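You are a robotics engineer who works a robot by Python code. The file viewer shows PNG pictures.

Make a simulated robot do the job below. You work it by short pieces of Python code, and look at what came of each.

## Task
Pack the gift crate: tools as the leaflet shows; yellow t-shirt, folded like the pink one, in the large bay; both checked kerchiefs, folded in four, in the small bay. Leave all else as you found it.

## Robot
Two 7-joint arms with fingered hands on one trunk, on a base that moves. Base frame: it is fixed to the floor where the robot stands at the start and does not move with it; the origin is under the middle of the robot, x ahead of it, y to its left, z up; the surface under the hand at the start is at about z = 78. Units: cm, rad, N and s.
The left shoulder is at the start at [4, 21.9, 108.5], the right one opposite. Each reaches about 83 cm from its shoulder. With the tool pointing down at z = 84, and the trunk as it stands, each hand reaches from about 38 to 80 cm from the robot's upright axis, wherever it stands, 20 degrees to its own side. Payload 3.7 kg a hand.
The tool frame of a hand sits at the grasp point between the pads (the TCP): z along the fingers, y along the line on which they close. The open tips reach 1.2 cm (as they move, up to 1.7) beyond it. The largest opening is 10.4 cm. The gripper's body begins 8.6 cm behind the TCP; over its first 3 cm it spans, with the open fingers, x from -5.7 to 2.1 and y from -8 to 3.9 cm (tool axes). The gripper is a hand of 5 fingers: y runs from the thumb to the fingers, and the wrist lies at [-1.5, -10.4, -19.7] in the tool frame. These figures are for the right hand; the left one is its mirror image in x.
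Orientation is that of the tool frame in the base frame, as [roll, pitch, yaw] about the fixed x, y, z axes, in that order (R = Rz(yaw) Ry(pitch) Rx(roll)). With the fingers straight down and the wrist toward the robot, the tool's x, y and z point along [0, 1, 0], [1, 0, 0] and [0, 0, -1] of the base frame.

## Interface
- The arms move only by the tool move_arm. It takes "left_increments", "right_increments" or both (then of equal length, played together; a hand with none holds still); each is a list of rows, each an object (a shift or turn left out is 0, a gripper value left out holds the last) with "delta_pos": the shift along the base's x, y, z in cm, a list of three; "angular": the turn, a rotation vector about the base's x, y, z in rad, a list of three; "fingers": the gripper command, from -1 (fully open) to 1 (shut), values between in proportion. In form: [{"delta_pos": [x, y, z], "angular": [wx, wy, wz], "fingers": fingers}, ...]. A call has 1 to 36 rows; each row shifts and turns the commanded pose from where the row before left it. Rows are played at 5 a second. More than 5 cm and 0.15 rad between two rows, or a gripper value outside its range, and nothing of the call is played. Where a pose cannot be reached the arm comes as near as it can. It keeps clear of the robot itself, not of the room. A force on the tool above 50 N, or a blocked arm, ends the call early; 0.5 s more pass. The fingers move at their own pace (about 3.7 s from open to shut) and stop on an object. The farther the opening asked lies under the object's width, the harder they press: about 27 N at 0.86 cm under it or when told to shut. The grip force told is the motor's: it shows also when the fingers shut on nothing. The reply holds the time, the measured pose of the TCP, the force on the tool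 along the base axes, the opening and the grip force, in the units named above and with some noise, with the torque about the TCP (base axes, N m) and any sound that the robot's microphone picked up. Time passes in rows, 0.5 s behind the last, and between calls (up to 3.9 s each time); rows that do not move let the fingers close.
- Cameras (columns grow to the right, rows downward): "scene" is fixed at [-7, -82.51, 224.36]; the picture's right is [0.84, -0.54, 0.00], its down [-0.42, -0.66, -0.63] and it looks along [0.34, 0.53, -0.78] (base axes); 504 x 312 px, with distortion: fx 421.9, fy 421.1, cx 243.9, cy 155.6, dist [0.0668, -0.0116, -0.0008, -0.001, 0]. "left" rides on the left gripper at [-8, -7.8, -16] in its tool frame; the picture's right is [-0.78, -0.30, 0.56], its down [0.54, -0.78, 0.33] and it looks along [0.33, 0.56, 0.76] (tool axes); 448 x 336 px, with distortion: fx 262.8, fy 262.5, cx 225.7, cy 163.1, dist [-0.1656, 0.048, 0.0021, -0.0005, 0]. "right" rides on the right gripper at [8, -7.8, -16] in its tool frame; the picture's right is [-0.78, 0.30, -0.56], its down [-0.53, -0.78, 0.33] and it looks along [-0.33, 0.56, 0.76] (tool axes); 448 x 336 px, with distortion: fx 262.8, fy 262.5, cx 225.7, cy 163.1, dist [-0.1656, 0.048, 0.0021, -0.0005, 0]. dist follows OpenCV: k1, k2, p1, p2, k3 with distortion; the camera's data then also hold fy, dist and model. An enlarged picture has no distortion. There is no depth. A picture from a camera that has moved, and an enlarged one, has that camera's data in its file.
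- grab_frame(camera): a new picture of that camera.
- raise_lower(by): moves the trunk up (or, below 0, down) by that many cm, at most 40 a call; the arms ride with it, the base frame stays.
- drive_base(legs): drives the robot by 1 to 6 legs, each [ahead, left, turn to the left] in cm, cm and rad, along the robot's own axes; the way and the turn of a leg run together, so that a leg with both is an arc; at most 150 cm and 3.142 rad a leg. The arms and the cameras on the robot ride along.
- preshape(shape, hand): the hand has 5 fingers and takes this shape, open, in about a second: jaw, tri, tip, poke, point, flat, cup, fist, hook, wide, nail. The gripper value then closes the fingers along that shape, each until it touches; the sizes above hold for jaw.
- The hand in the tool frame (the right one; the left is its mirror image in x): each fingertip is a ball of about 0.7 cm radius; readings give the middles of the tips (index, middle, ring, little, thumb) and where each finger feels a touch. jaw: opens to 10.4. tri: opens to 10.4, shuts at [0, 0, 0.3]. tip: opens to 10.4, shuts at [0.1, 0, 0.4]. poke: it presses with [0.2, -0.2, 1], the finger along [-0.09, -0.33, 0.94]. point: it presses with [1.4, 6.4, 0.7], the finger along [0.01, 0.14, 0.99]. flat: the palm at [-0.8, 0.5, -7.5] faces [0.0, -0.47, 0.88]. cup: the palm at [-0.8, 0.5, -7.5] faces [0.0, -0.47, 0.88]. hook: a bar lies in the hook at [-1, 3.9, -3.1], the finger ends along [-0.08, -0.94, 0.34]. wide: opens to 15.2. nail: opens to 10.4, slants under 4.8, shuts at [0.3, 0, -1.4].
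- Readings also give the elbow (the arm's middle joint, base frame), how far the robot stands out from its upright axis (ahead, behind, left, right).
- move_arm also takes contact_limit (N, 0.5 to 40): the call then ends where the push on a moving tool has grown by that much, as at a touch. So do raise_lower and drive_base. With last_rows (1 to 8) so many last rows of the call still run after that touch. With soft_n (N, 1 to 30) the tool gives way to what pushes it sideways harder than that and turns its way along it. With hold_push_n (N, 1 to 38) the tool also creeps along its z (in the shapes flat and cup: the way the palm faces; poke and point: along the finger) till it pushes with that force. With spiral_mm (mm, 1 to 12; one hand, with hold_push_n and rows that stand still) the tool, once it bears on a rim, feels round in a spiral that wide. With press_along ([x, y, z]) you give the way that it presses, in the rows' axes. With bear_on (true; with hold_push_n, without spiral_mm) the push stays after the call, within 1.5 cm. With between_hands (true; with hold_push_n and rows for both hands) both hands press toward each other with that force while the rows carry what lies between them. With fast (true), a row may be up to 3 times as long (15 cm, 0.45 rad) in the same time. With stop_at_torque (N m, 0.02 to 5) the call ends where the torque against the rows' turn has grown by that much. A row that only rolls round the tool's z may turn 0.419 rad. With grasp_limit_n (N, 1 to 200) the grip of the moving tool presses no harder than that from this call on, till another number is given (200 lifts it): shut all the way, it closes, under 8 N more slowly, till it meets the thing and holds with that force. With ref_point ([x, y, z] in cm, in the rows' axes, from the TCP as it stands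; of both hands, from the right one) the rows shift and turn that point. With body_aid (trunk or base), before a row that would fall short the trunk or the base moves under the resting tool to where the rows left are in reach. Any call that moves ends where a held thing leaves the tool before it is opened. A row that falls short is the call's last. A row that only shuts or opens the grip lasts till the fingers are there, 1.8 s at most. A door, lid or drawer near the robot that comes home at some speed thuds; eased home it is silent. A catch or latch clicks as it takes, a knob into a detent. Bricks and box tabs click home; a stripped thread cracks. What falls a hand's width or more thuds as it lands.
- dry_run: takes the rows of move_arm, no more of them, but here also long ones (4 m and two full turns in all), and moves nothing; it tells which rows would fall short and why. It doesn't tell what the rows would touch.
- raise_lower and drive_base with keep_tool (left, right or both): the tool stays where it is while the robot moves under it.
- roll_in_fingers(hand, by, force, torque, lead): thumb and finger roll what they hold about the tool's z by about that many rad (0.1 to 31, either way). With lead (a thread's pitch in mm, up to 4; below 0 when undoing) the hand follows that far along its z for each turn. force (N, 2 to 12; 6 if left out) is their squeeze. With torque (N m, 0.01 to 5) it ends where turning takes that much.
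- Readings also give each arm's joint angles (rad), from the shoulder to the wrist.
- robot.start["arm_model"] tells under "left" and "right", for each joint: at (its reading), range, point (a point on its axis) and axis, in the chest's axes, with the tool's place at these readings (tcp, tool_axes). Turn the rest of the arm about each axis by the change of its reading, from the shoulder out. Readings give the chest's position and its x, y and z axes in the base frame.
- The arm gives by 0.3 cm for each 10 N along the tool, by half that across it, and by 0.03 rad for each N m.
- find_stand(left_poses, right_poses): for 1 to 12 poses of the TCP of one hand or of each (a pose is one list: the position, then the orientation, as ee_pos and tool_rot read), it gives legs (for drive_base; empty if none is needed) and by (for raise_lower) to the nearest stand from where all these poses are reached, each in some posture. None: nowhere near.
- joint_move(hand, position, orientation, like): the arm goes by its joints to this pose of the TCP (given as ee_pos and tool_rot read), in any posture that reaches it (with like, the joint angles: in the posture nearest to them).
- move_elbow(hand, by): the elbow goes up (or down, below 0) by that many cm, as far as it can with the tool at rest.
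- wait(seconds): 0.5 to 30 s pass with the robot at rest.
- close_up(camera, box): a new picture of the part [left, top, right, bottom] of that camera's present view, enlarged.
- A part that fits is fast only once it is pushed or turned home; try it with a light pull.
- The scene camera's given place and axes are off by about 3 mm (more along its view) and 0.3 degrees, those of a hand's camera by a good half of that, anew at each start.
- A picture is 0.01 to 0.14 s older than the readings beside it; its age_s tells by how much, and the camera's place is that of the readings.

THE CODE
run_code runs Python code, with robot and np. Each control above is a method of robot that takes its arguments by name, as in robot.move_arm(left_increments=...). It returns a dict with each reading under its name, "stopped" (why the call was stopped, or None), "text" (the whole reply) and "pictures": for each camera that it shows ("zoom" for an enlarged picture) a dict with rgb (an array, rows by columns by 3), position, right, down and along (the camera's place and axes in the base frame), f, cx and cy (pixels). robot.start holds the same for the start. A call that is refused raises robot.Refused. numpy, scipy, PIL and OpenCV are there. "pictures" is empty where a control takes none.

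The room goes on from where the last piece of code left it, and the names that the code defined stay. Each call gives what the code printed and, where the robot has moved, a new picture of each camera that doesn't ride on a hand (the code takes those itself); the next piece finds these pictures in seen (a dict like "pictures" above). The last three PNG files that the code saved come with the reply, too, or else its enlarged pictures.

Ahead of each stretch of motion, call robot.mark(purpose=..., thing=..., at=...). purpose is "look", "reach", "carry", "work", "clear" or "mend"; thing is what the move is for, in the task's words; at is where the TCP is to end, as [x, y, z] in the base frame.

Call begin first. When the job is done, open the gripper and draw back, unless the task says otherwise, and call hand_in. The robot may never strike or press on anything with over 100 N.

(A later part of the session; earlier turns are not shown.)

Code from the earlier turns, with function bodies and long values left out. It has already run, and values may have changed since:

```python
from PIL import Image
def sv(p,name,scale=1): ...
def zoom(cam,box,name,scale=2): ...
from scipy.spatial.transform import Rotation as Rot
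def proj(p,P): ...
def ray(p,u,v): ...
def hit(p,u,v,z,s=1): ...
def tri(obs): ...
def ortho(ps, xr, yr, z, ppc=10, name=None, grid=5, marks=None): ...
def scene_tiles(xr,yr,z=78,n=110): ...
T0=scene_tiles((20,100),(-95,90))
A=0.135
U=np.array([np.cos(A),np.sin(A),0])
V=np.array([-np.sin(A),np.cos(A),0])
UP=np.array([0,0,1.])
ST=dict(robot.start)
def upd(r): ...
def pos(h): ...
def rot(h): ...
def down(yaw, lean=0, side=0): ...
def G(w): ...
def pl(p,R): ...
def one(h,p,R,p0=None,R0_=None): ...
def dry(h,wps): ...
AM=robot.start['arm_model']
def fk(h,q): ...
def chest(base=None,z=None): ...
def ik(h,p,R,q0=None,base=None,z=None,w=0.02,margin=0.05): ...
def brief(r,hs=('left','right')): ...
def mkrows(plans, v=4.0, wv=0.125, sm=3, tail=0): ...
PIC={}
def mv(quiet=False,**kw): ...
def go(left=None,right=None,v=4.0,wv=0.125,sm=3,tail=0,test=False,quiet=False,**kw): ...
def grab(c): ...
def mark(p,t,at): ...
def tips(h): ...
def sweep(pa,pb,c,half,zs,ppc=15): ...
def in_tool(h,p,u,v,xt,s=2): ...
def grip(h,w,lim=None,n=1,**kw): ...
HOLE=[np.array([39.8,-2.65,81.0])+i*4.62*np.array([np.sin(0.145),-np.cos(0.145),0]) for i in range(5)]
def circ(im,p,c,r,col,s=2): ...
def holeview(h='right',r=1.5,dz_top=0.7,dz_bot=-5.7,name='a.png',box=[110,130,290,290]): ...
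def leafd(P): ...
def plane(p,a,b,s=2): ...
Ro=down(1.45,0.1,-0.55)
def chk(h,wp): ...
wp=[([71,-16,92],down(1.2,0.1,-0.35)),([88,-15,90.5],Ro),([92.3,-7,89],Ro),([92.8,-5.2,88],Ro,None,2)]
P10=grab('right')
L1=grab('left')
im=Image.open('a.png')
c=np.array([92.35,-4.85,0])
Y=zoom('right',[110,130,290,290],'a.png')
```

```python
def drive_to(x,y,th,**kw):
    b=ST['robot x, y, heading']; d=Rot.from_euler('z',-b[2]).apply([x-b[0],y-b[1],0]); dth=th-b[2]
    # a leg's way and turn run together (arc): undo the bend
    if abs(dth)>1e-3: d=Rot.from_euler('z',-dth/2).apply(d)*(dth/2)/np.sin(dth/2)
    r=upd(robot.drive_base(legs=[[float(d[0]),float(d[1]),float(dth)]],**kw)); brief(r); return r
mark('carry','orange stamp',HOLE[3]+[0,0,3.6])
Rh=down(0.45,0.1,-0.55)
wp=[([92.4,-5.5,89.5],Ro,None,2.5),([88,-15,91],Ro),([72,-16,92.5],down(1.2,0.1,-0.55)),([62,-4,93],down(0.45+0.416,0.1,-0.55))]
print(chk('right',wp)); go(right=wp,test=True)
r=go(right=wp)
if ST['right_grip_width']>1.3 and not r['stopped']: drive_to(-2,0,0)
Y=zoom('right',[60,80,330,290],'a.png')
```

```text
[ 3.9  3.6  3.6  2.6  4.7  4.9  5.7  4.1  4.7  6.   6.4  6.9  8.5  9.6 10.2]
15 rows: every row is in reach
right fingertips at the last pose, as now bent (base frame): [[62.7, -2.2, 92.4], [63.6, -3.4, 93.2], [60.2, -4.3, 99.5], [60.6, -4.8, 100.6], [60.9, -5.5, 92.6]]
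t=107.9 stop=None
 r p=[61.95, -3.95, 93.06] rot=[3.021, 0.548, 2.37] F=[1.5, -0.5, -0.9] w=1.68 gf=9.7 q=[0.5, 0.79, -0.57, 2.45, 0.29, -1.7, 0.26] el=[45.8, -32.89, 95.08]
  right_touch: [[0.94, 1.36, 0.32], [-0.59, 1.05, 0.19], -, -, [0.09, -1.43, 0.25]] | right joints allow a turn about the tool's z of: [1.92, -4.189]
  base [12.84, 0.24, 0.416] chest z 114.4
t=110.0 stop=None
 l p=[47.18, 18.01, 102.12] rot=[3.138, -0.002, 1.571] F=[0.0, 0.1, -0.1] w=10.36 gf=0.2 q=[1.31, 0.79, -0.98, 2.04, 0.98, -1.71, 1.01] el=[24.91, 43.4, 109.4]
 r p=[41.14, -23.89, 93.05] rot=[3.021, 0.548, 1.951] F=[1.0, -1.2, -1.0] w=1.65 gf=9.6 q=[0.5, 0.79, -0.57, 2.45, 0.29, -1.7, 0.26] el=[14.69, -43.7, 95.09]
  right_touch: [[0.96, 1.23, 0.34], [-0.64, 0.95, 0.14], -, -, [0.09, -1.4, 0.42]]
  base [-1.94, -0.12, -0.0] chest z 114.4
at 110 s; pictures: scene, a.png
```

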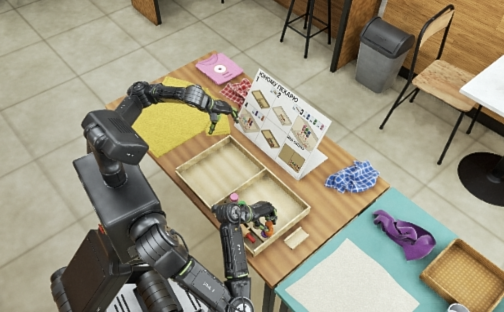

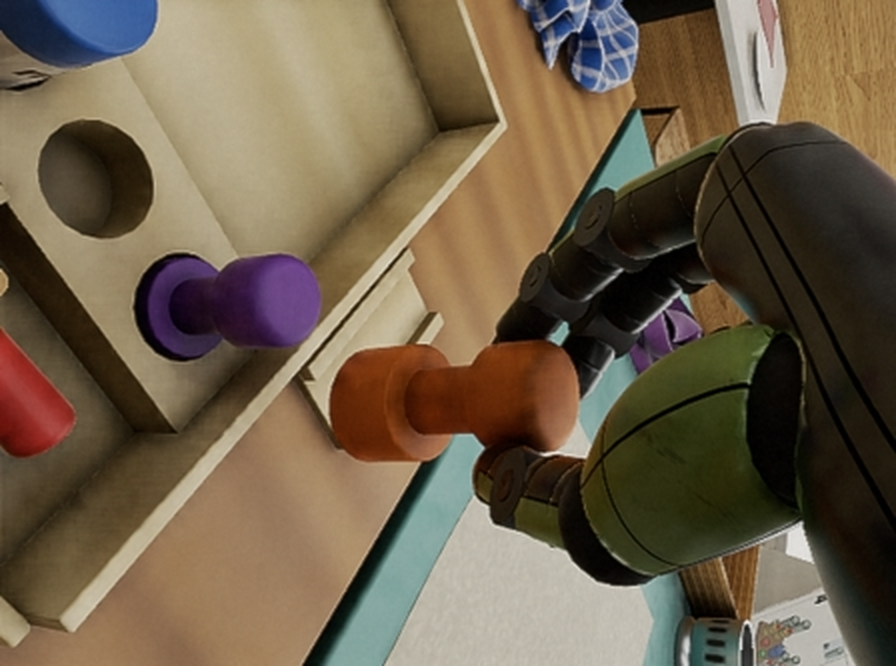

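```python
h4=hit(Y,96,179,81.0,2); print(h4,HOLE[3])
dH=h4-HOLE[3]; HOLE=[h+dH for h in HOLE]
Rh=down(0.3,0.1,-0.55)
go(right=[(h4+[0,0,12],Rh),(h4+[0,0,7.7],Rh,None,1.5)])
Y=holeview(r=1.5,dz_top=0.6,dz_bot=-5.6,box=[90,110,290,290])
```

```text
[ 41.59 -16.38  81.  ] [ 41.66 -16.34  81.  ]
t=111.6 stop=None
 r p=[41.68, -16.38, 88.66] rot=[3.028, 0.545, 1.815] F=[1.1, -1.3, -0.8] w=1.65 gf=10.4 q=[0.57, 0.5, -0.87, 2.3, -0.07, -1.88, 0.39] el=[18.62, -35.58, 90.99]
  right_touch: [[0.91, 1.29, 0.44], [-0.65, 0.99, 0.17], -, -, [0.11, -1.38, 0.46]] | right joints allow a turn about the tool's z of: [1.396, -4.363]
  base [-1.95, -0.11, -0.0] chest z 114.4
at 112 s; pictures: scene, a.png
```

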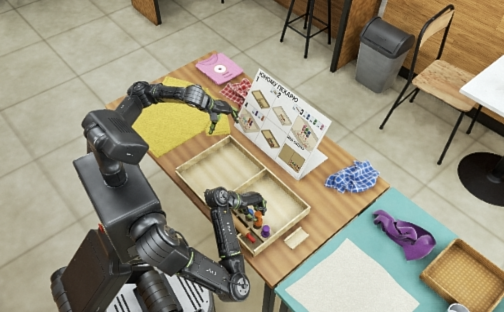

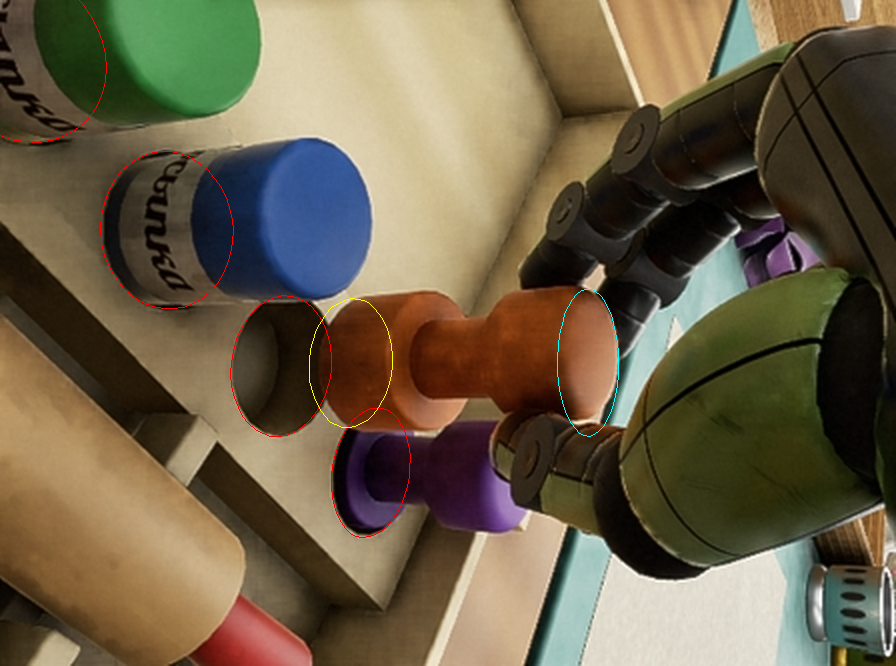

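```python
dv=np.asarray(Y['position'])-pos('right'); dv[2]=0; dv*=0.12/np.linalg.norm(dv); print(dv)
go(right=[(h4+dv+[0,0,7.0],Rh,None,0.6),(h4+dv+[0,0,3.1],Rh,None,0.5)],sm=1,contact_limit=3)
Y=holeview(r=1.5,dz_top=0.6,dz_bot=-5.6,box=[90,110,290,290])
```

```text
[-0.09  0.08  0.  ]
t=113.4 stop=stopped in row 6 (right hand): the force on the tool changed by as much as was asked; the commanded pose now lies on the row's line, as far along as the tool got
 r p=[41.53, -16.31, 86.44] rot=[3.021, 0.552, 1.802] F=[1.1, -1.4, -0.6] w=1.75 gf=10.3 q=[0.52, 0.5, -0.91, 2.27, -0.12, -1.83, 0.42] el=[17.39, -35.89, 90.29]
  right_touch: [[0.9, 1.3, 0.34], [-0.56, 1.02, 0.2], -, -, [0.02, -1.5, 0.27]] | right joints allow a turn about the tool's z of: [1.396, -4.363] | stopped in row 6 (right hand): the force on the tool changed by as much as was asked; the commanded pose now lies on the row's line, as far along as the tool got
  base [-1.95, -0.11, -0.002] chest z 114.4
at 113 s; pictures: scene, a.png
```

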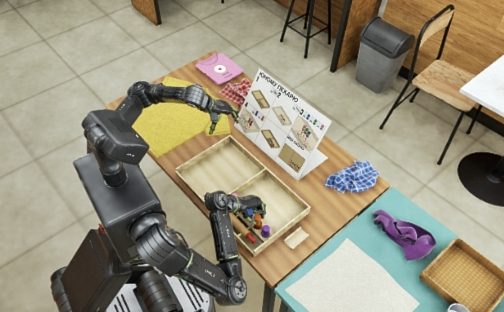

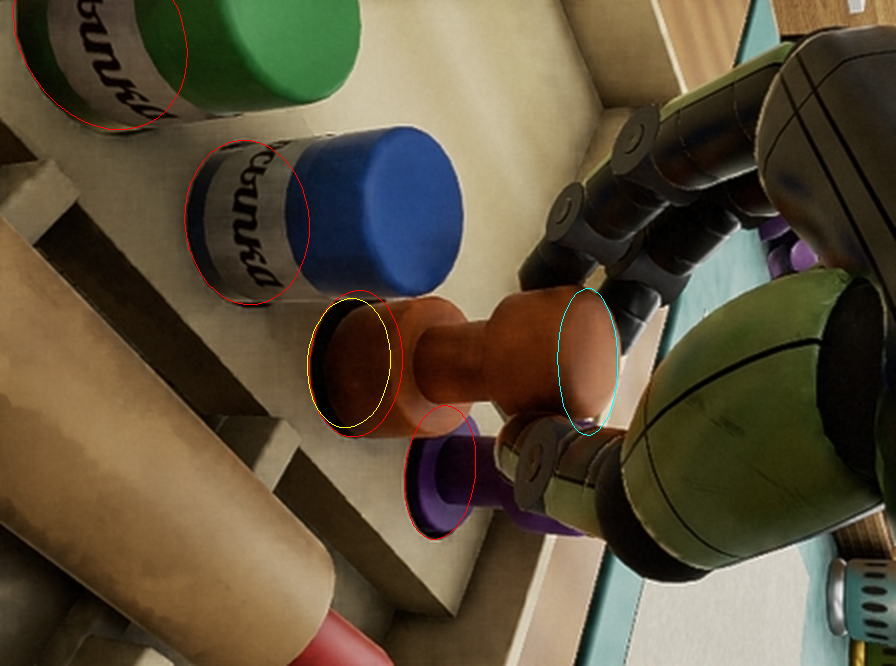

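```python
mark('carry','orange stamp',HOLE[3]+[0,0,3.6])
e=dv/np.linalg.norm(dv); lat=np.cross(e,UP); print(lat)
t=pos('right')+e*0.33+lat*0.08; t[2]=0
go(right=[(t+[0,0,86.7],Rh,None,0.3),(t+[0,0,84.1],Rh,None,0.45)],sm=1,contact_limit=3)
Y=holeview(r=1.5,dz_top=0.6,dz_bot=-5.6,box=[90,110,290,290])
```

```text
[ 0.68  0.73 -0.  ]
t=115.6 stop=stopped in row 8 (right hand): the force on the tool changed by as much as was asked; the commanded pose now lies on the row's line, as far along as the tool got
 r p=[41.23, -15.97, 84.75] rot=[3.029, 0.545, 1.816] F=[1.2, -1.4, 0.7] w=1.75 gf=9.7 q=[0.49, 0.51, -0.92, 2.25, -0.14, -1.78, 0.44] el=[16.52, -36.01, 89.88]
  right_touch: [[0.78, 1.29, 0.41], [-0.63, 0.97, 0.19], -, -, [0.08, -1.38, 0.19]] | right joints allow a turn about the tool's z of: [1.396, -4.363] | stopped in row 8 (right hand): the force on the tool changed by as much as was asked; the commanded pose now lies on the row's line, as far along as the tool got
  base [-1.95, -0.11, -0.002] chest z 114.4
at 116 s; pictures: scene, a.png
```

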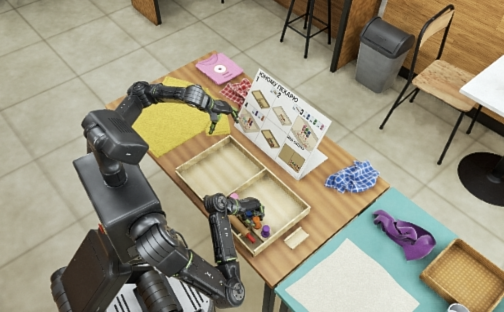

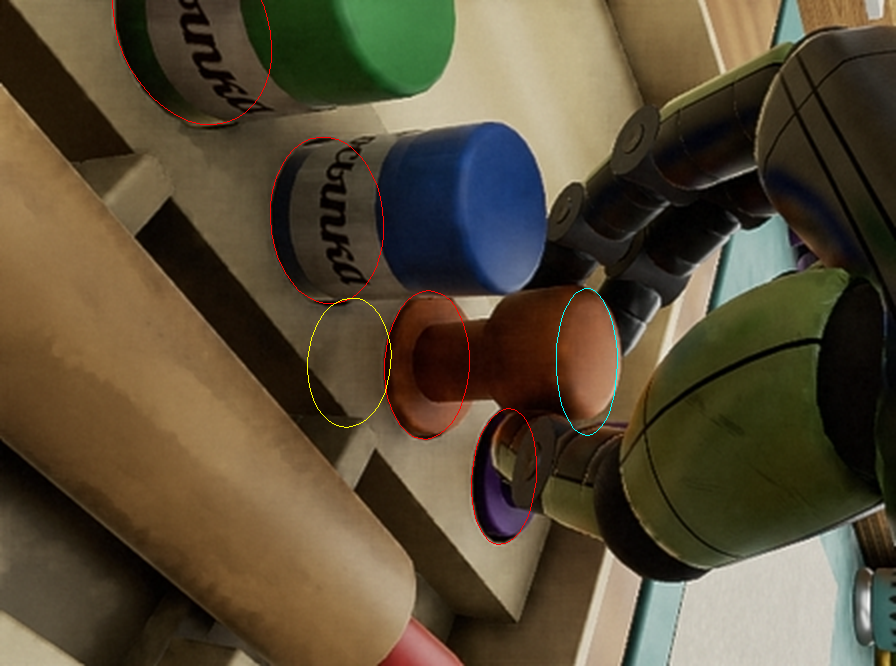

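```python
mark('clear','orange stamp',[44,-24,98])
grip('right',4.2,quiet=True)
go(right=[(pos('right')+[0,0,4.5],None,None,2.0),([46,-22,99],down(0.3),5.0)])
P11=grab('right'); sv(P11,'a.png',2)
T1=scene_tiles((10,95),(15,95))
ortho(T1,(8,92),(15,95),78.2,12,'b.png')
ortho([L1],(8,92),(15,95),78.2,12,'c.png')
```

```text
t=119.4 stop=None
 r p=[46.05, -22.03, 99.06] rot=[3.136, 0.0, 1.866] F=[0.1, 0.0, 0.0] w=4.79 gf=0.1 q=[0.79, 0.67, -0.34, 2.07, 0.88, -1.8, 0.4] el=[21.39, -41.09, 98.09]
  right joints allow a turn about the tool's z of: [2.443, -3.316]
  base [-1.95, -0.11, -0.002] chest z 114.4
at 119 s; pictures: scene, a.png, b.png, c.png
```

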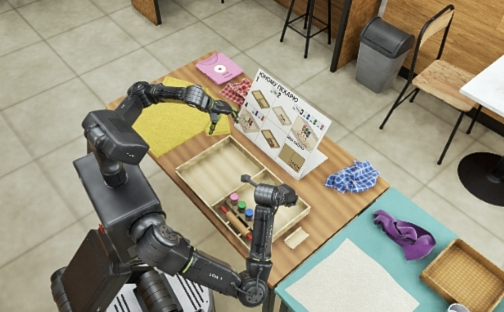

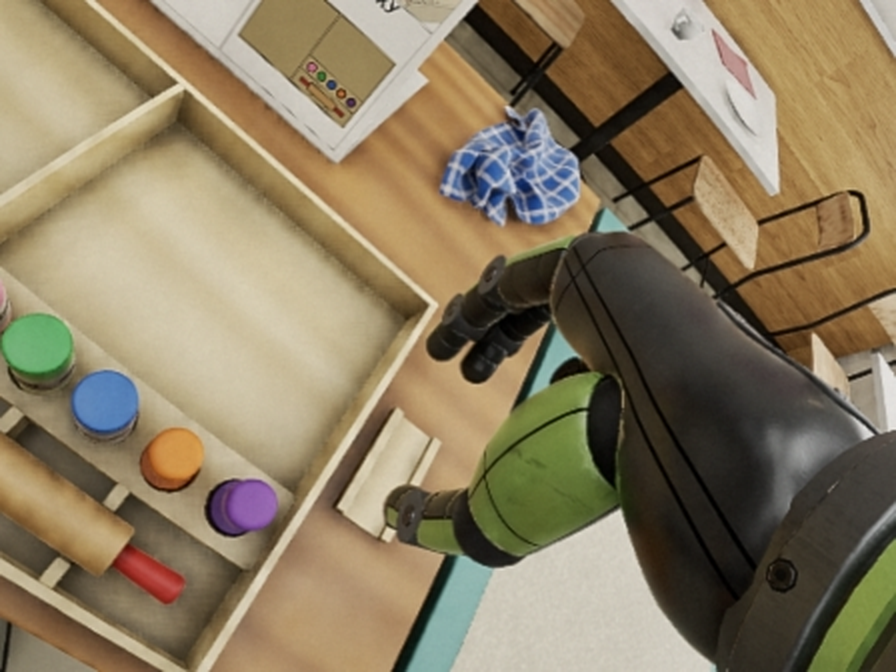

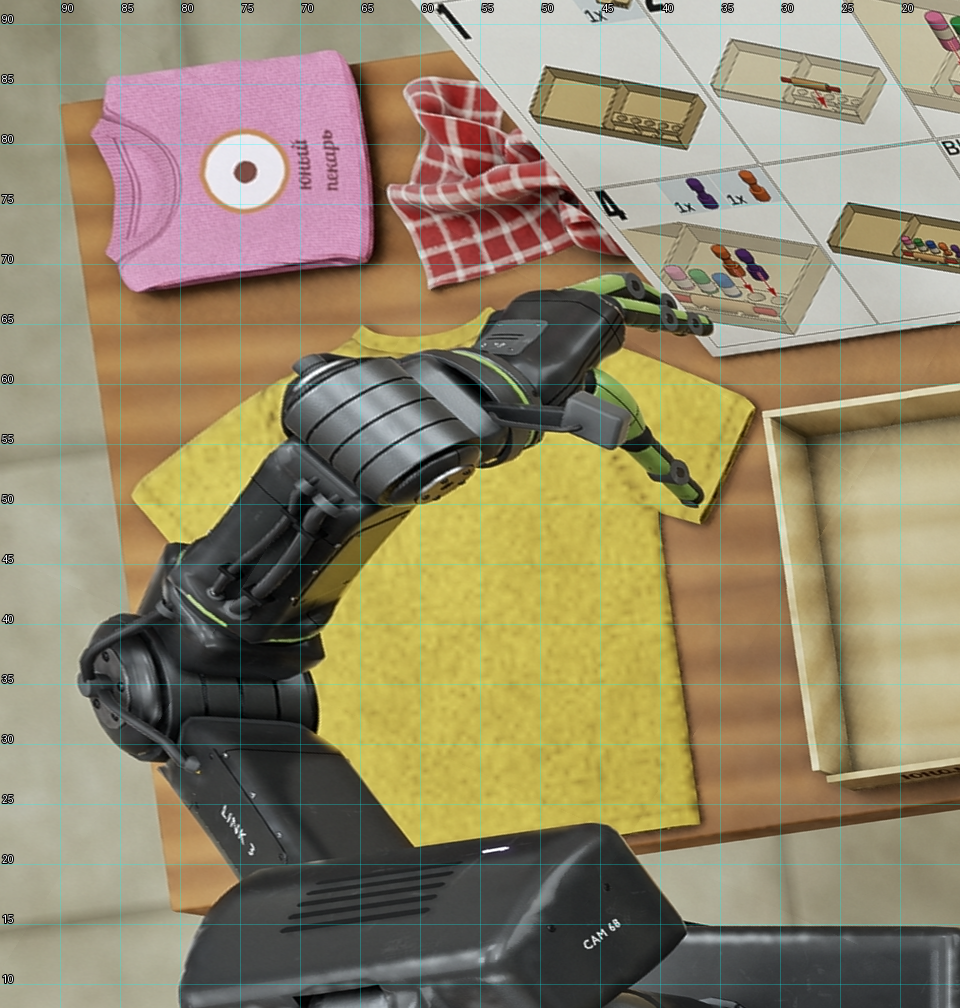

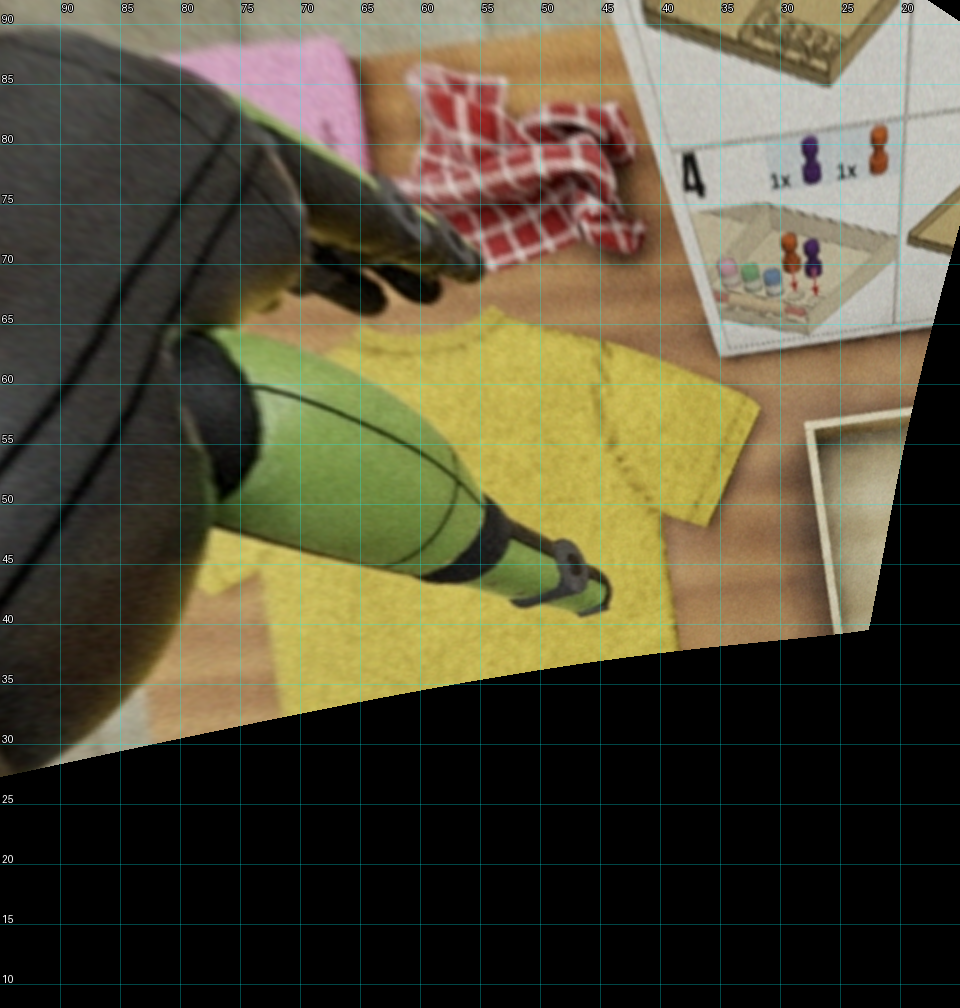

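```python
def W(u,v,z=0): return u*U+v*V+z*UP
def uv(p): p=np.asarray(p,float); return np.array([p@U,p@V,p[2]])
def orthoT(ps,ur,vr,z,ppc=10,name=None,grid=5,marks=None):
    Rz=Rot.from_euler('z',-A)
    if isinstance(ps,dict): ps=[ps]
    qs=[]
    for p in ps:
        q=dict(p)
        for k in('position','right','down','along'): q[k]=Rz.apply(np.asarray(p[k],float))
        qs.append(q)
    return ortho(qs,ur,vr,z,ppc,name,grid,marks)
def dT(yaw,lean=0,side=0): return down(A+yaw,lean,side)
QL=[1.0,0.6,-0.9,1.7,0.7,-1.5,0.8]; QR=[0.9,0.6,-0.8,1.7,0.7,-1.5,0.3]
def track(h,poses,base,z,q0=None):
    q=q0 or (QL if h=='left' else QR); out=[]
    for p,R in poses:
        q,e,pts=ik(h,p,R,q,base,z); out.append((float(e),q,pts))
    return out
def B(u,v,th): p=W(u,v); return [p[0],p[1],A+th]
H=np.pi/2
f1L=[(W(31.5,36.2,79),dT(H)),(W(31.5,40,85),dT(H,-0.2)),(W(31.5,45,80.5),dT(H,-0.5))]
f1R=[(W(59.5,29,79),dT(H)),(W(59.5,40,89),dT(H,-0.2)),(W(59.5,52,80.5),dT(H,-0.5))]
f2L=[(W(31.5,64,79),dT(H)),(W(31.5,60,85),dT(H,0.2)),(W(31.5,55,80.5),dT(H,0.5))]
f2R=[(W(59.5,71.4,79),dT(H)),(W(59.5,60,89),dT(H,0.2)),(W(59.5,49,80.5),dT(H,0.5))]
for nm,fl,fr,bs in(('f1',f1L,f1R,[(3,18,0.8),(6,14,0.9),(8,12,1.0)]),('f2',f2L,f2R,[(3,30,0.8),(6,28,0.9),(8,26,1.0),(6,22,0.9),(8,20,1.0)])):
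    for b in bs:
        print(nm,b)
        for h,f in(('left',fl),('right',fr)):
            for e,q,pts in track(h,f,B(*b),114.4): print('   ',h,e,q,'elbow',uv(pts[3]))
orthoT(T0+T1,(22,100),(-10,82),78.2,11,'a.png')
```

```text
f1 (3, 18, 0.8)
    left 0.01 [ 1.28 -0.21 -1.87  1.65  0.99 -1.96  2.69] elbow [ 16.36  50.95 105.15]
    left 0.0 [ 1.38  0.01 -1.67  1.8   1.12 -1.9   2.54] elbow [ 12.67  57.3  108.23]
    left 0.0 [ 1.27  0.27 -1.6   1.72  1.15 -1.6   2.24] elbow [  5.92  61.89 105.24]
    right 0.01 [ 0.35  0.95 -0.36  1.64  1.33 -1.1  -0.57] elbow [45.32 -6.2  97.24]
    right 0.0 [ 0.93  0.64 -0.61  1.42  1.11 -1.54 -0.34] elbow [ 49.61   8.59 100.3 ]
    right 0.87 [ 1.33 -0.02 -0.84  0.14  0.91 -1.28 -0.67] elbow [ 41.58  29.25 108.4 ]
f1 (6, 14, 0.9)
    left 0.01 [ 1.26 -0.14 -1.86  1.75  0.9  -1.96  2.6 ] elbow [ 14.38  49.92 104.54]
    left 0.0 [ 1.36  0.08 -1.65  1.86  1.06 -1.88  2.42] elbow [ 10.13  55.24 107.75]
    left 0.0 [ 1.26  0.29 -1.58  1.71  1.13 -1.59  2.1 ] elbow [  3.74  58.23 104.93]
    right 0.01 [ 0.3   1.1  -0.47  1.77  1.32 -0.93 -0.35] elbow [ 51.15  -9.03 100.47]
    right 0.0 [ 0.93  0.74 -0.69  1.53  1.14 -1.48 -0.17] elbow [ 54.19   6.64 101.22]
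    right 0.27 [ 1.33  0.02 -0.89  0.16  0.95 -1.3  -0.58] elbow [ 44.06  28.42 108.17]
f1 (8, 12, 1.0)
    left 0.01 [ 1.24 -0.12 -1.85  1.78  0.82 -1.96  2.5 ] elbow [ 12.29  48.63 103.71]
    left 0.0 [ 1.33  0.07 -1.62  1.86  1.   -1.88  2.31] elbow [  8.05  53.16 106.87]
    left 0.0 [ 1.23  0.25 -1.54  1.66  1.11 -1.6   1.98] elbow [  2.38  55.13 104.16]
    right 0.01 [ 0.44  1.35 -0.82  1.88  1.34 -0.65 -0.13] elbow [ 56.81  -9.13 107.51]
    right 0.0 [ 1.02  0.94 -0.91  1.64  1.27 -1.33 -0.01] elbow [ 58.75   4.91 105.04]
    right 0.02 [ 1.26  0.25 -1.1   0.54  1.14 -1.36 -0.34] elbow [ 49.76  25.31 105.77]
f2 (3, 30, 0.8)
    left 0.01 [ 1.09  0.19 -1.55  1.69  0.58 -1.96  2.17] elbow [ 6.42 71.   99.99]
    left 0.0 [ 1.53 -0.05 -1.94  1.76  1.03 -1.96  2.59] elbow [ 14.22  68.38 112.48]
    left 2.13 [ 1.5  -0.35 -2.21  1.61  1.1  -1.96  2.82] elbow [ 19.05  60.26 111.38]
    right 0.05 [ 1.18  0.06 -0.59  0.33  1.02 -0.96 -0.82] elbow [ 42.72  38.5  103.87]
    right 0.0 [ 0.79  0.52 -0.42  1.39  1.11 -1.21 -0.48] elbow [46.91 22.15 96.2 ]
    right 0.0 [ 0.22  0.55  0.04  1.52  1.45 -1.02 -1.01] elbow [38.86 11.57 88.65]
f2 (6, 28, 0.9)
    left 0.01 [ 1.02  0.19 -1.48  1.72  0.46 -1.96  2.03] elbow [ 4.63 68.32 98.1 ]
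    left 0.0 [ 1.51 -0.03 -1.92  1.82  0.95 -1.96  2.53] elbow [ 12.89  67.68 111.86]
    left 1.9 [ 1.51 -0.35 -2.23  1.69  1.04 -1.96  2.81] elbow [ 18.95  59.74 111.46]
    right 0.01 [ 1.02  0.24 -0.68  0.74  0.99 -1.01 -0.52] elbow [47.5  34.9  99.66]
    right 0.0 [ 0.72  0.67 -0.47  1.56  1.12 -1.14 -0.3 ] elbow [51.66 19.75 96.61]
    right 0.0 [ 0.04  0.65  0.06  1.69  1.46 -0.87 -0.89] elbow [42.53  7.82 89.43]
f2 (8, 26, 1.0)
    left 0.01 [ 0.86  0.14 -1.3   1.7   0.24 -1.96  1.77] elbow [ 2.58 63.05 94.31]
    left 0.01 [ 1.46 -0.02 -1.88  1.82  0.84 -1.96  2.42] elbow [ 10.56  66.24 110.48]
    left 1.61 [ 1.5  -0.35 -2.23  1.71  0.95 -1.96  2.76] elbow [ 17.69  58.84 111.09]
    right 0.01 [ 0.96  0.36 -0.69  0.91  0.97 -1.02 -0.37] elbow [50.63 33.49 98.39]
    right 0.0 [ 0.65  0.79 -0.46  1.67  1.1  -1.08 -0.16] elbow [55.14 18.53 97.27]
    right 0.01 [-0.11  0.7   0.12  1.79  1.43 -0.76 -0.8 ] elbow [45.39  5.65 90.3 ]
f2 (6, 22, 0.9)
    left 0.0 [ 0.79  0.2  -1.1   1.64  0.13 -1.92  1.62] elbow [ 1.83 59.44 92.93]
    left 0.01 [ 1.41  0.14 -1.81  1.79  0.75 -1.96  2.3 ] elbow [  8.5   64.69 108.91]
    left 0.0 [ 1.5  -0.28 -2.27  1.64  0.97 -1.96  2.74] elbow [ 17.78  55.68 111.23]
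    right 1.35 [ 1.25 -0.01 -0.59  0.14  1.01 -0.81 -0.79] elbow [ 43.31  36.38 106.18]
    right 0.01 [ 0.83  0.48 -0.47  1.35  1.01 -1.16 -0.35] elbow [50.28 20.27 96.68]
    right 0.0 [ 0.22  0.57 -0.07  1.58  1.34 -0.85 -0.83] elbow [43.7   7.01 88.81]
f2 (8, 20, 1.0)
    left 0.0 [ 0.81  0.17 -1.13  1.6   0.15 -1.85  1.56] elbow [ 1.32 56.83 93.44]
    left 0.01 [ 1.32  0.14 -1.72  1.77  0.6  -1.96  2.14] elbow [  5.99  62.22 106.38]
    left 0.0 [ 1.48 -0.26 -2.25  1.66  0.84 -1.96  2.66] elbow [ 15.89  55.13 110.44]
    right 0.17 [ 1.23  0.06 -0.58  0.19  0.98 -0.85 -0.71] elbow [ 45.57  36.67 105.62]
    right 0.01 [ 0.75  0.55 -0.41  1.46  0.96 -1.17 -0.26] elbow [52.74 19.72 95.75]
    right 0.0 [ 0.1   0.6   0.01  1.69  1.27 -0.8  -0.73] elbow [45.93  5.55 88.59]
at 119 s; pictures: a.png
```

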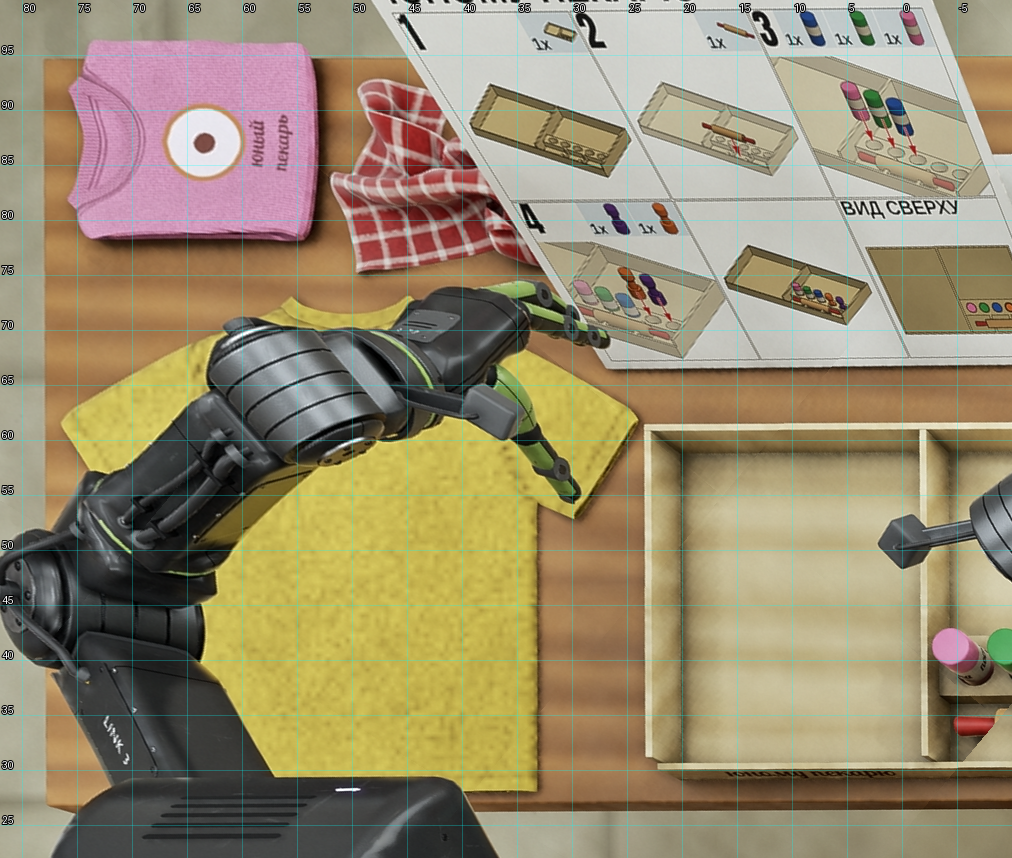

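```python
f1L=[(W(31,36.2,79),dT(-H)),(W(31,40,85),dT(-H,0.2)),(W(31,45,80.5),dT(-H,0.5))]
f2L=[(W(31,64,79),dT(-H)),(W(31,60,85),dT(-H,-0.2)),(W(31,55,80.5),dT(-H,-0.5))]
def margin(h,q):
    rg=np.array(AM[h]['range']); return min((q-rg[:,0]).min(),(rg[:,1]-q).min())
QL2=[0.6,0.6,-0.6,1.6,1.3,-1.6,-1.0]
for nm,fl,fr,bs in(('f1',f1L,f1R,[(3,30,0.4),(6,25,0.6),(6,20,0.8),(8,28,0.6)]),('f2',f2L,f2R,[(3,48,0.4),(6,40,0.6),(6,32,0.8),(8,42,0.6)])):
    for b in bs:
        print(nm,b)
        for h,f in(('left',fl),('right',fr)):
            for e,q,pts in track(h,f,B(*b),114.4,QL2 if h=='left' else None): print('   ',h,e,q,'elbow',uv(pts[3]))
```

```text
f1 (3, 30, 0.4)
    left 0.0 [ 0.51  0.22 -0.92  1.92  1.07 -1.56 -0.77] elbow [10.85 63.12 87.74]
    left 0.0 [ 0.51  0.32 -0.7   1.99  1.36 -1.59 -0.84] elbow [ 9.46 66.06 88.53]
    left 0.0 [ 0.32  0.39 -0.48  1.74  1.63 -1.57 -1.28] elbow [ 3.9  66.25 86.82]
    right 0.01 [ 0.65  0.66 -0.53  1.41  1.32 -1.32 -0.89] elbow [37.88  0.86 95.06]
    right 0.0 [ 1.04  0.38 -0.72  1.28  1.12 -1.58 -0.57] elbow [ 43.62  12.13 100.65]
    right 1.01 [ 1.33 -0.27 -0.91  0.14  0.93 -1.29 -0.81] elbow [ 38.38  32.06 108.44]
f1 (6, 25, 0.6)
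    left 0.0 [ 0.55  0.21 -0.95  1.89  1.17 -1.62 -0.92] elbow [ 8.16 59.3  88.32]
    left 0.0 [ 0.57  0.29 -0.74  1.9   1.46 -1.68 -0.98] elbow [ 7.25 61.75 89.39]
    left 0.0 [ 0.45  0.34 -0.57  1.59  1.68 -1.7  -1.38] elbow [ 3.65 61.41 87.96]
    right 0.01 [ 0.43  0.88 -0.47  1.69  1.34 -1.16 -0.64] elbow [43.48 -4.86 96.3 ]
    right 0.0 [ 0.94  0.57 -0.69  1.54  1.13 -1.57 -0.34] elbow [49.54  8.93 99.55]
    right 0.01 [ 1.2  -0.01 -0.93  0.57  0.92 -1.44 -0.52] elbow [ 45.26  27.54 104.18]
f1 (6, 20, 0.8)
    left 0.0 [ 0.65  0.11 -0.98  1.69  1.25 -1.69 -1.12] elbow [ 5.45 53.79 89.88]
    left 0.0 [ 0.7   0.16 -0.8   1.64  1.51 -1.78 -1.17] elbow [ 5.33 55.91 91.31]
    left 0.0 [ 0.66  0.17 -0.67  1.25  1.68 -1.84 -1.55] elbow [ 4.32 55.72 90.65]
    right 0.01 [ 0.22  1.06 -0.35  1.79  1.35 -1.01 -0.49] elbow [47.68 -7.59 99.1 ]
    right 0.0 [ 0.86  0.72 -0.61  1.61  1.14 -1.54 -0.23] elbow [52.5   7.67 99.77]
    right 0.01 [ 1.17  0.16 -0.88  0.66  0.91 -1.46 -0.43] elbow [ 47.51  26.21 103.38]
f1 (8, 28, 0.6)
    left 0.0 [ 0.5   0.19 -1.    1.96  1.1  -1.62 -0.84] elbow [ 9.55 60.99 87.41]
    left 0.0 [ 0.52  0.27 -0.78  2.    1.4  -1.66 -0.9 ] elbow [ 8.45 63.6  88.36]
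    left 0.0 [ 0.37  0.34 -0.59  1.72  1.65 -1.66 -1.32] elbow [ 3.75 63.37 86.93]
    right 0.01 [ 0.29  0.98 -0.4   1.8   1.38 -1.11 -0.64] elbow [43.94 -5.29 97.51]
    right 0.0 [ 0.86  0.65 -0.64  1.69  1.16 -1.59 -0.29] elbow [50.91  8.68 98.8 ]
    right 0.01 [ 1.09  0.15 -0.93  0.94  0.91 -1.55 -0.38] elbow [ 48.81  25.65 100.86]
f2 (3, 48, 0.4)
    left 0.0 [ 0.51  0.44 -0.77  1.92  1.26 -1.59 -0.95] elbow [ 7.59 86.94 89.54]
    left 0.0 [ 0.69  0.26 -0.89  2.03  1.14 -1.81 -0.61] elbow [14.49 83.89 91.31]
    left 0.0 [ 0.74  0.04 -1.19  1.87  0.86 -1.89 -0.47] elbow [18.38 77.8  91.49]
    right 0.01 [ 1.    0.05 -0.72  0.78  1.07 -1.15 -0.81] elbow [40.59 39.84 98.78]
    right 0.0 [ 0.83  0.43 -0.51  1.38  1.28 -1.33 -0.72] elbow [40.89 27.   96.17]
    right 0.0 [ 0.44  0.52 -0.14  1.31  1.61 -1.29 -1.27] elbow [33.54 20.31 90.29]
f2 (6, 40, 0.6)
    left 0.0 [ 0.6   0.42 -0.78  1.78  1.36 -1.69 -1.18] elbow [ 4.78 79.99 90.85]
    left 0.0 [ 0.73  0.3  -0.87  1.97  1.25 -1.84 -0.85] elbow [10.01 78.9  92.38]
    left 0.0 [ 0.74  0.12 -1.18  1.93  0.92 -1.9  -0.67] elbow [13.81 74.39 91.66]
    right 0.01 [ 0.96  0.17 -0.76  0.94  1.02 -1.1  -0.57] elbow [45.68 35.94 97.59]
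    right 0.0 [ 0.76  0.56 -0.53  1.58  1.22 -1.22 -0.47] elbow [47.1  22.22 95.77]
    right 0.0 [ 0.19  0.61 -0.06  1.59  1.57 -1.07 -1.08] elbow [37.43 13.27 89.22]
f2 (6, 32, 0.8)
    left 0.0 [ 0.78  0.26 -0.81  1.41  1.38 -1.8  -1.48] elbow [ 3.84 71.16 93.38]
    left 0.0 [ 0.84  0.21 -0.87  1.69  1.29 -1.89 -1.16] elbow [ 6.07 71.02 94.56]
    left 0.0 [ 0.81  0.1  -1.14  1.78  0.96 -1.87 -0.97] elbow [ 8.18 67.96 93.12]
    right 0.01 [ 1.    0.22 -0.71  0.82  1.   -1.04 -0.52] elbow [47.21 35.04 98.8 ]
    right 0.0 [ 0.73  0.64 -0.5   1.58  1.15 -1.16 -0.34] elbow [50.37 20.37 96.29]
    right 0.0 [ 0.09  0.64  0.02  1.67  1.5  -0.93 -0.95] elbow [40.81  9.38 89.27]
f2 (8, 42, 0.6)
    left 0.0 [ 0.55  0.44 -0.79  1.88  1.34 -1.67 -1.12] elbow [ 5.38 81.74 90.22]
    left 0.0 [ 0.69  0.3  -0.9   2.06  1.23 -1.85 -0.77] elbow [11.42 80.37 91.6 ]
    left 0.0 [ 0.71  0.1  -1.22  1.99  0.89 -1.92 -0.59] elbow [15.55 75.52 90.96]
    right 0.01 [ 0.89  0.25 -0.79  1.14  1.01 -1.12 -0.46] elbow [47.89 34.82 96.08]
    right 0.0 [ 0.7   0.64 -0.54  1.71  1.24 -1.19 -0.4 ] elbow [48.73 21.32 95.79]
    right 0.0 [ 0.09  0.65 -0.02  1.69  1.61 -1.04 -1.07] elbow [37.79 12.73 89.46]
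at 119 s; pictures: none, as the robot has not moved
```

```python
mark('reach','yellow t-shirt',W(59.5,29,79))
drive_to(*B(8,33,0.6))
upd(robot.preshape(shape='jaw',hand='right'))
wl=[(W(31,52,96),dT(-0.9),5.0),(W(31,37,88),dT(-H))]
wr=[(W(58,35,96),dT(1.2),5.0),(W(59.5,29,88),dT(H))]
go(left=wl+f1L,right=wr+f1R,test=True)
```

```text
t=122.4 stop=None
 l p=[27.79, 80.03, 102.06] rot=[3.138, -0.002, 2.306] F=[0.3, -0.3, 0.1] w=10.36 gf=0.0 q=[1.31, 0.79, -0.98, 2.04, 0.98, -1.71, 1.01] el=[-5.8, 83.89, 109.42]
 r p=[53.79, 49.52, 99.05] rot=[3.136, 0.002, 2.6] F=[0.2, -0.1, 0.3] w=4.79 gf=0.0 q=[0.79, 0.67, -0.34, 2.07, 0.88, -1.8, 0.39] el=[48.31, 18.89, 98.09]
  base [3.8, 33.63, 0.736] chest z 114.4
30 rows: every row is in reach
left fingertips at the last pose, as now bent (base frame): [[24.7, 43.4, 83.1], [26.4, 43.5, 83.1], [28.0, 43.8, 83.5], [29.4, 45.2, 85.0], [23.9, 53.7, 77.6]]
right fingertips at the last pose, as now bent (base frame): [[50.7, 64.2, 77.5], [52.4, 64.7, 77.4], [54.1, 65.1, 77.7], [55.5, 65.8, 79.5], [52.7, 54.4, 83.2]]
at 124 s; pictures: scene
```

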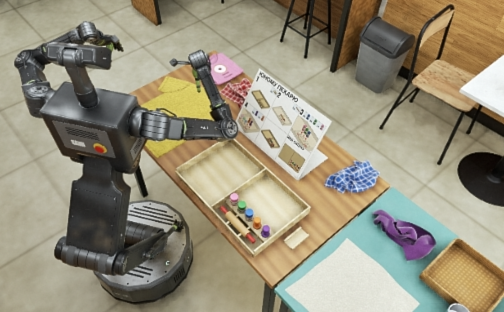

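```python
go(left=wl,right=wr)
def look2(ur=(22,82),vr=(15,82),z=78.2,ppc=13,raw=False):
    pl_=grab('left');pr=grab('right')
    orthoT([pl_],ur,vr,z,ppc,'a.png'); orthoT([pr],ur,vr,z,ppc,'b.png')
    im=Image.new('RGB',(896,336)); im.paste(Image.fromarray(np.asarray(pl_['rgb']).astype(np.uint8)),(0,0)); im.paste(Image.fromarray(np.asarray(pr['rgb']).astype(np.uint8)),(448,0)); im.resize((1344,504),Image.LANCZOS).save('c.png')
    return pl_,pr
Pl,Pr=look2()
```

```text
t=130.9 stop=None
 l p=[25.66, 40.75, 88.06] rot=[-3.14, 0.003, 0.132] F=[0.3, -0.3, 0.0] w=5.0 gf=0.0 q=[1.04, 0.19, -1.34, 2.07, 1.41, -1.32, -0.41] el=[9.3, 74.01, 98.9]
 r p=[55.09, 36.75, 87.99] rot=[3.136, 0.0, -3.004] F=[0.1, 0.2, 0.3] w=5.08 gf=0.0 q=[0.17, 1.0, 0.03, 1.94, 1.47, -1.42, -0.61] el=[42.6, 3.61, 97.81]
  left joints allow a turn about the tool's z of: [2.269, -1.396] | right joints allow a turn about the tool's z of: [1.745, -2.793]
  base [3.81, 33.62, 0.736] chest z 114.4
at 131 s; pictures: scene, a.png, b.png, c.png
```

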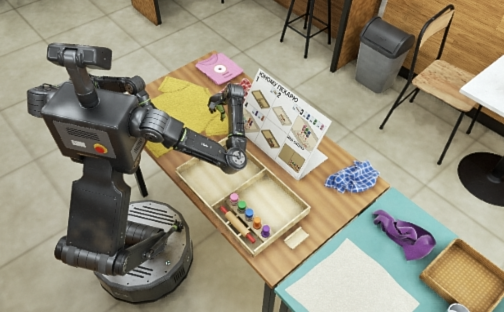

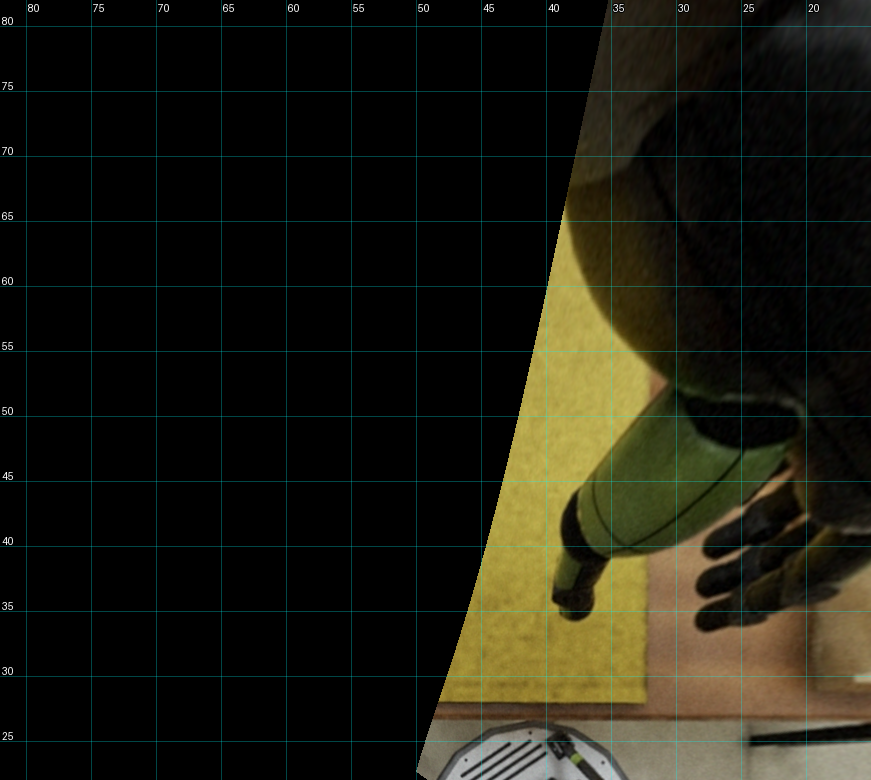

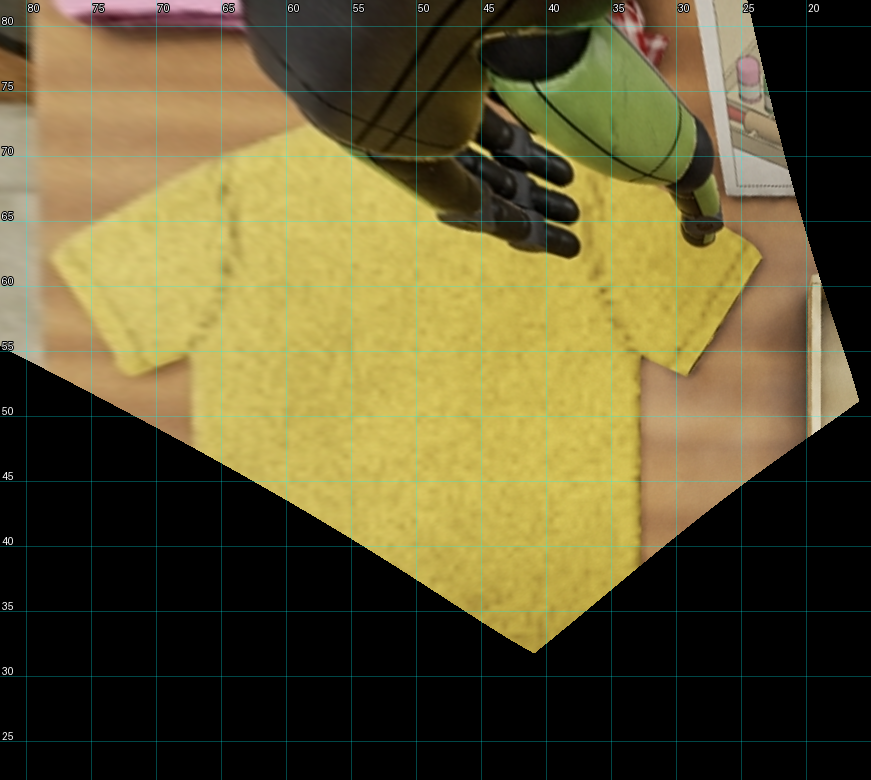

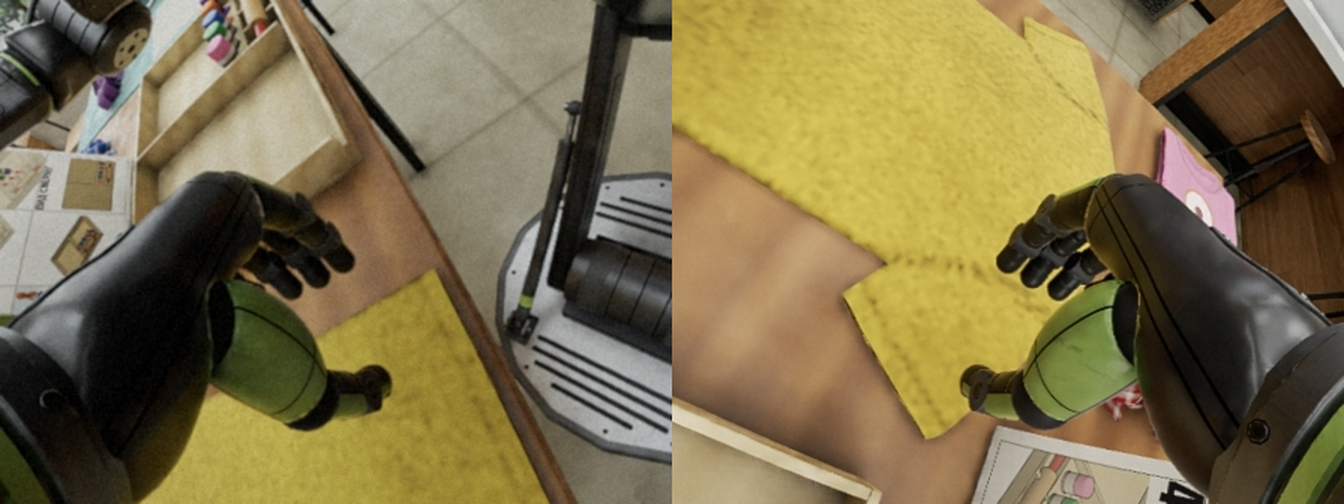

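```python
def pinch(hands,w0,push=7,n=10,pre=4,lim=200,**kw):
    rows=[{'delta_pos':[0,0,0]}]*pre+[{'delta_pos':[0,0,0],'fingers':G(w0*(1-(i+1)/n))} for i in range(n)]+[{'delta_pos':[0,0,0],'fingers':1}]*3
    r=mv(**{h+'_increments':rows for h in hands},hold_push_n=push,grasp_limit_n=lim,**kw)
    for h in hands: print(h,uv(pos(h)),'tips z',tips(h)[:,2])
    return r
def cams(name='c.png',s=1.5):
    im=Image.new('RGB',(896,336))
    for i,c in enumerate(('left','right')): im.paste(Image.fromarray(np.asarray(grab(c)['rgb']).astype(np.uint8)),(448*i,0))
    im.resize((int(896*s),int(336*s)),Image.LANCZOS).save(name)
go(left=[(W(30.3,35.3,83),dT(-H)),(W(30.3,35.3,79.9),None,None,1.5)],right=[(W(59.5,28.2,83),dT(H)),(W(59.5,28.2,79.9),None,None,1.5)],sm=2)
pinch(['left','right'],5.0)
cams()
```

```text
t=132.5 stop=None
 l p=[25.28, 39.02, 79.87] rot=[3.138, 0.0, 0.133] F=[0.2, -0.2, -0.3] w=5.0 gf=0.0 q=[0.9, 0.2, -1.48, 1.99, 1.24, -1.19, -0.51] el=[7.11, 72.4, 95.0]
 r p=[55.21, 35.96, 79.92] rot=[-3.14, 0.0, -3.006] F=[0.1, -0.1, 0.2] w=5.08 gf=0.0 q=[0.03, 0.92, -0.0, 1.85, 1.38, -1.29, -0.77] el=[40.01, 3.21, 95.31]
  left joints allow a turn about the tool's z of: [1.92, -1.222] | right joints allow a turn about the tool's z of: [2.443, -2.793]
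  base [3.81, 33.62, 0.736] chest z 114.4
t=139.0 stop=None
 l p=[25.29, 38.89, 79.28] rot=[3.133, -0.002, 0.134] F=[0.2, -0.1, 6.7] w=0.73 gf=27.0 q=[0.89, 0.2, -1.49, 1.97, 1.24, -1.18, -0.53] el=[6.9, 72.19, 94.7]
 r p=[55.25, 36.03, 79.63] rot=[3.136, 0.005, -3.007] F=[1.4, 0.5, 7.5] w=0.66 gf=26.8 q=[0.03, 0.92, -0.0, 1.84, 1.38, -1.28, -0.78] el=[39.82, 3.2, 95.09]
  left_touch: [[-0.99, 1.16, 1.03], -, -, -, -] | left joints allow a turn about the tool's z of: [1.92, -1.222] | right joints allow a turn about the tool's z of: [2.443, -2.793]
  base [3.81, 33.63, 0.736] chest z 114.4
left [30.29 35.13 79.28] tips z [78.92 78.99 79.25 80.55 79.27]
right [59.6  28.27 79.63] tips z [79.27 79.36 79.69 80.85 79.6 ]
at 139 s; pictures: scene, c.png
```

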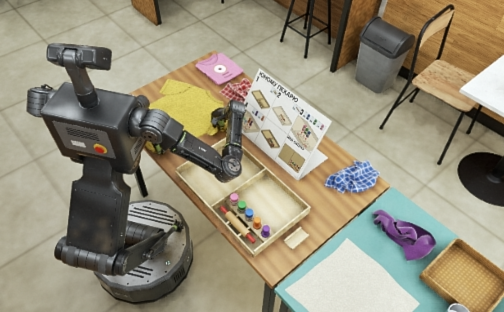

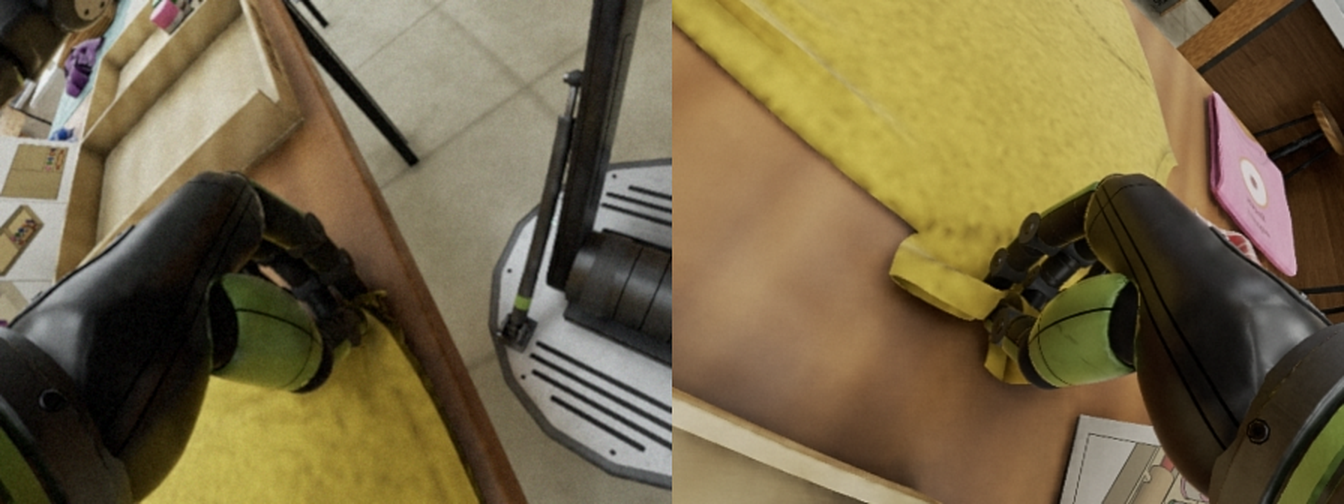

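```python
def sc(ur=(22,82),vr=(15,82),z=78.2,ppc=13,name='a.png',grid=5,marks=None):
    C=np.array([W(u,v) for u in ur for v in vr]); T=scene_tiles((C[:,0].min(),C[:,0].max()),(C[:,1].min(),C[:,1].max()),n=90)
    orthoT(T,ur,vr,z,ppc,name,grid,marks); return T
T=sc()
orthoT([PIC['right']],(22,82),(15,82),78.7,13,'b.png')
zoom('left',[160,130,330,280],'c.png');
```

```text
at 139 s; pictures: a.png, b.png, c.png
```

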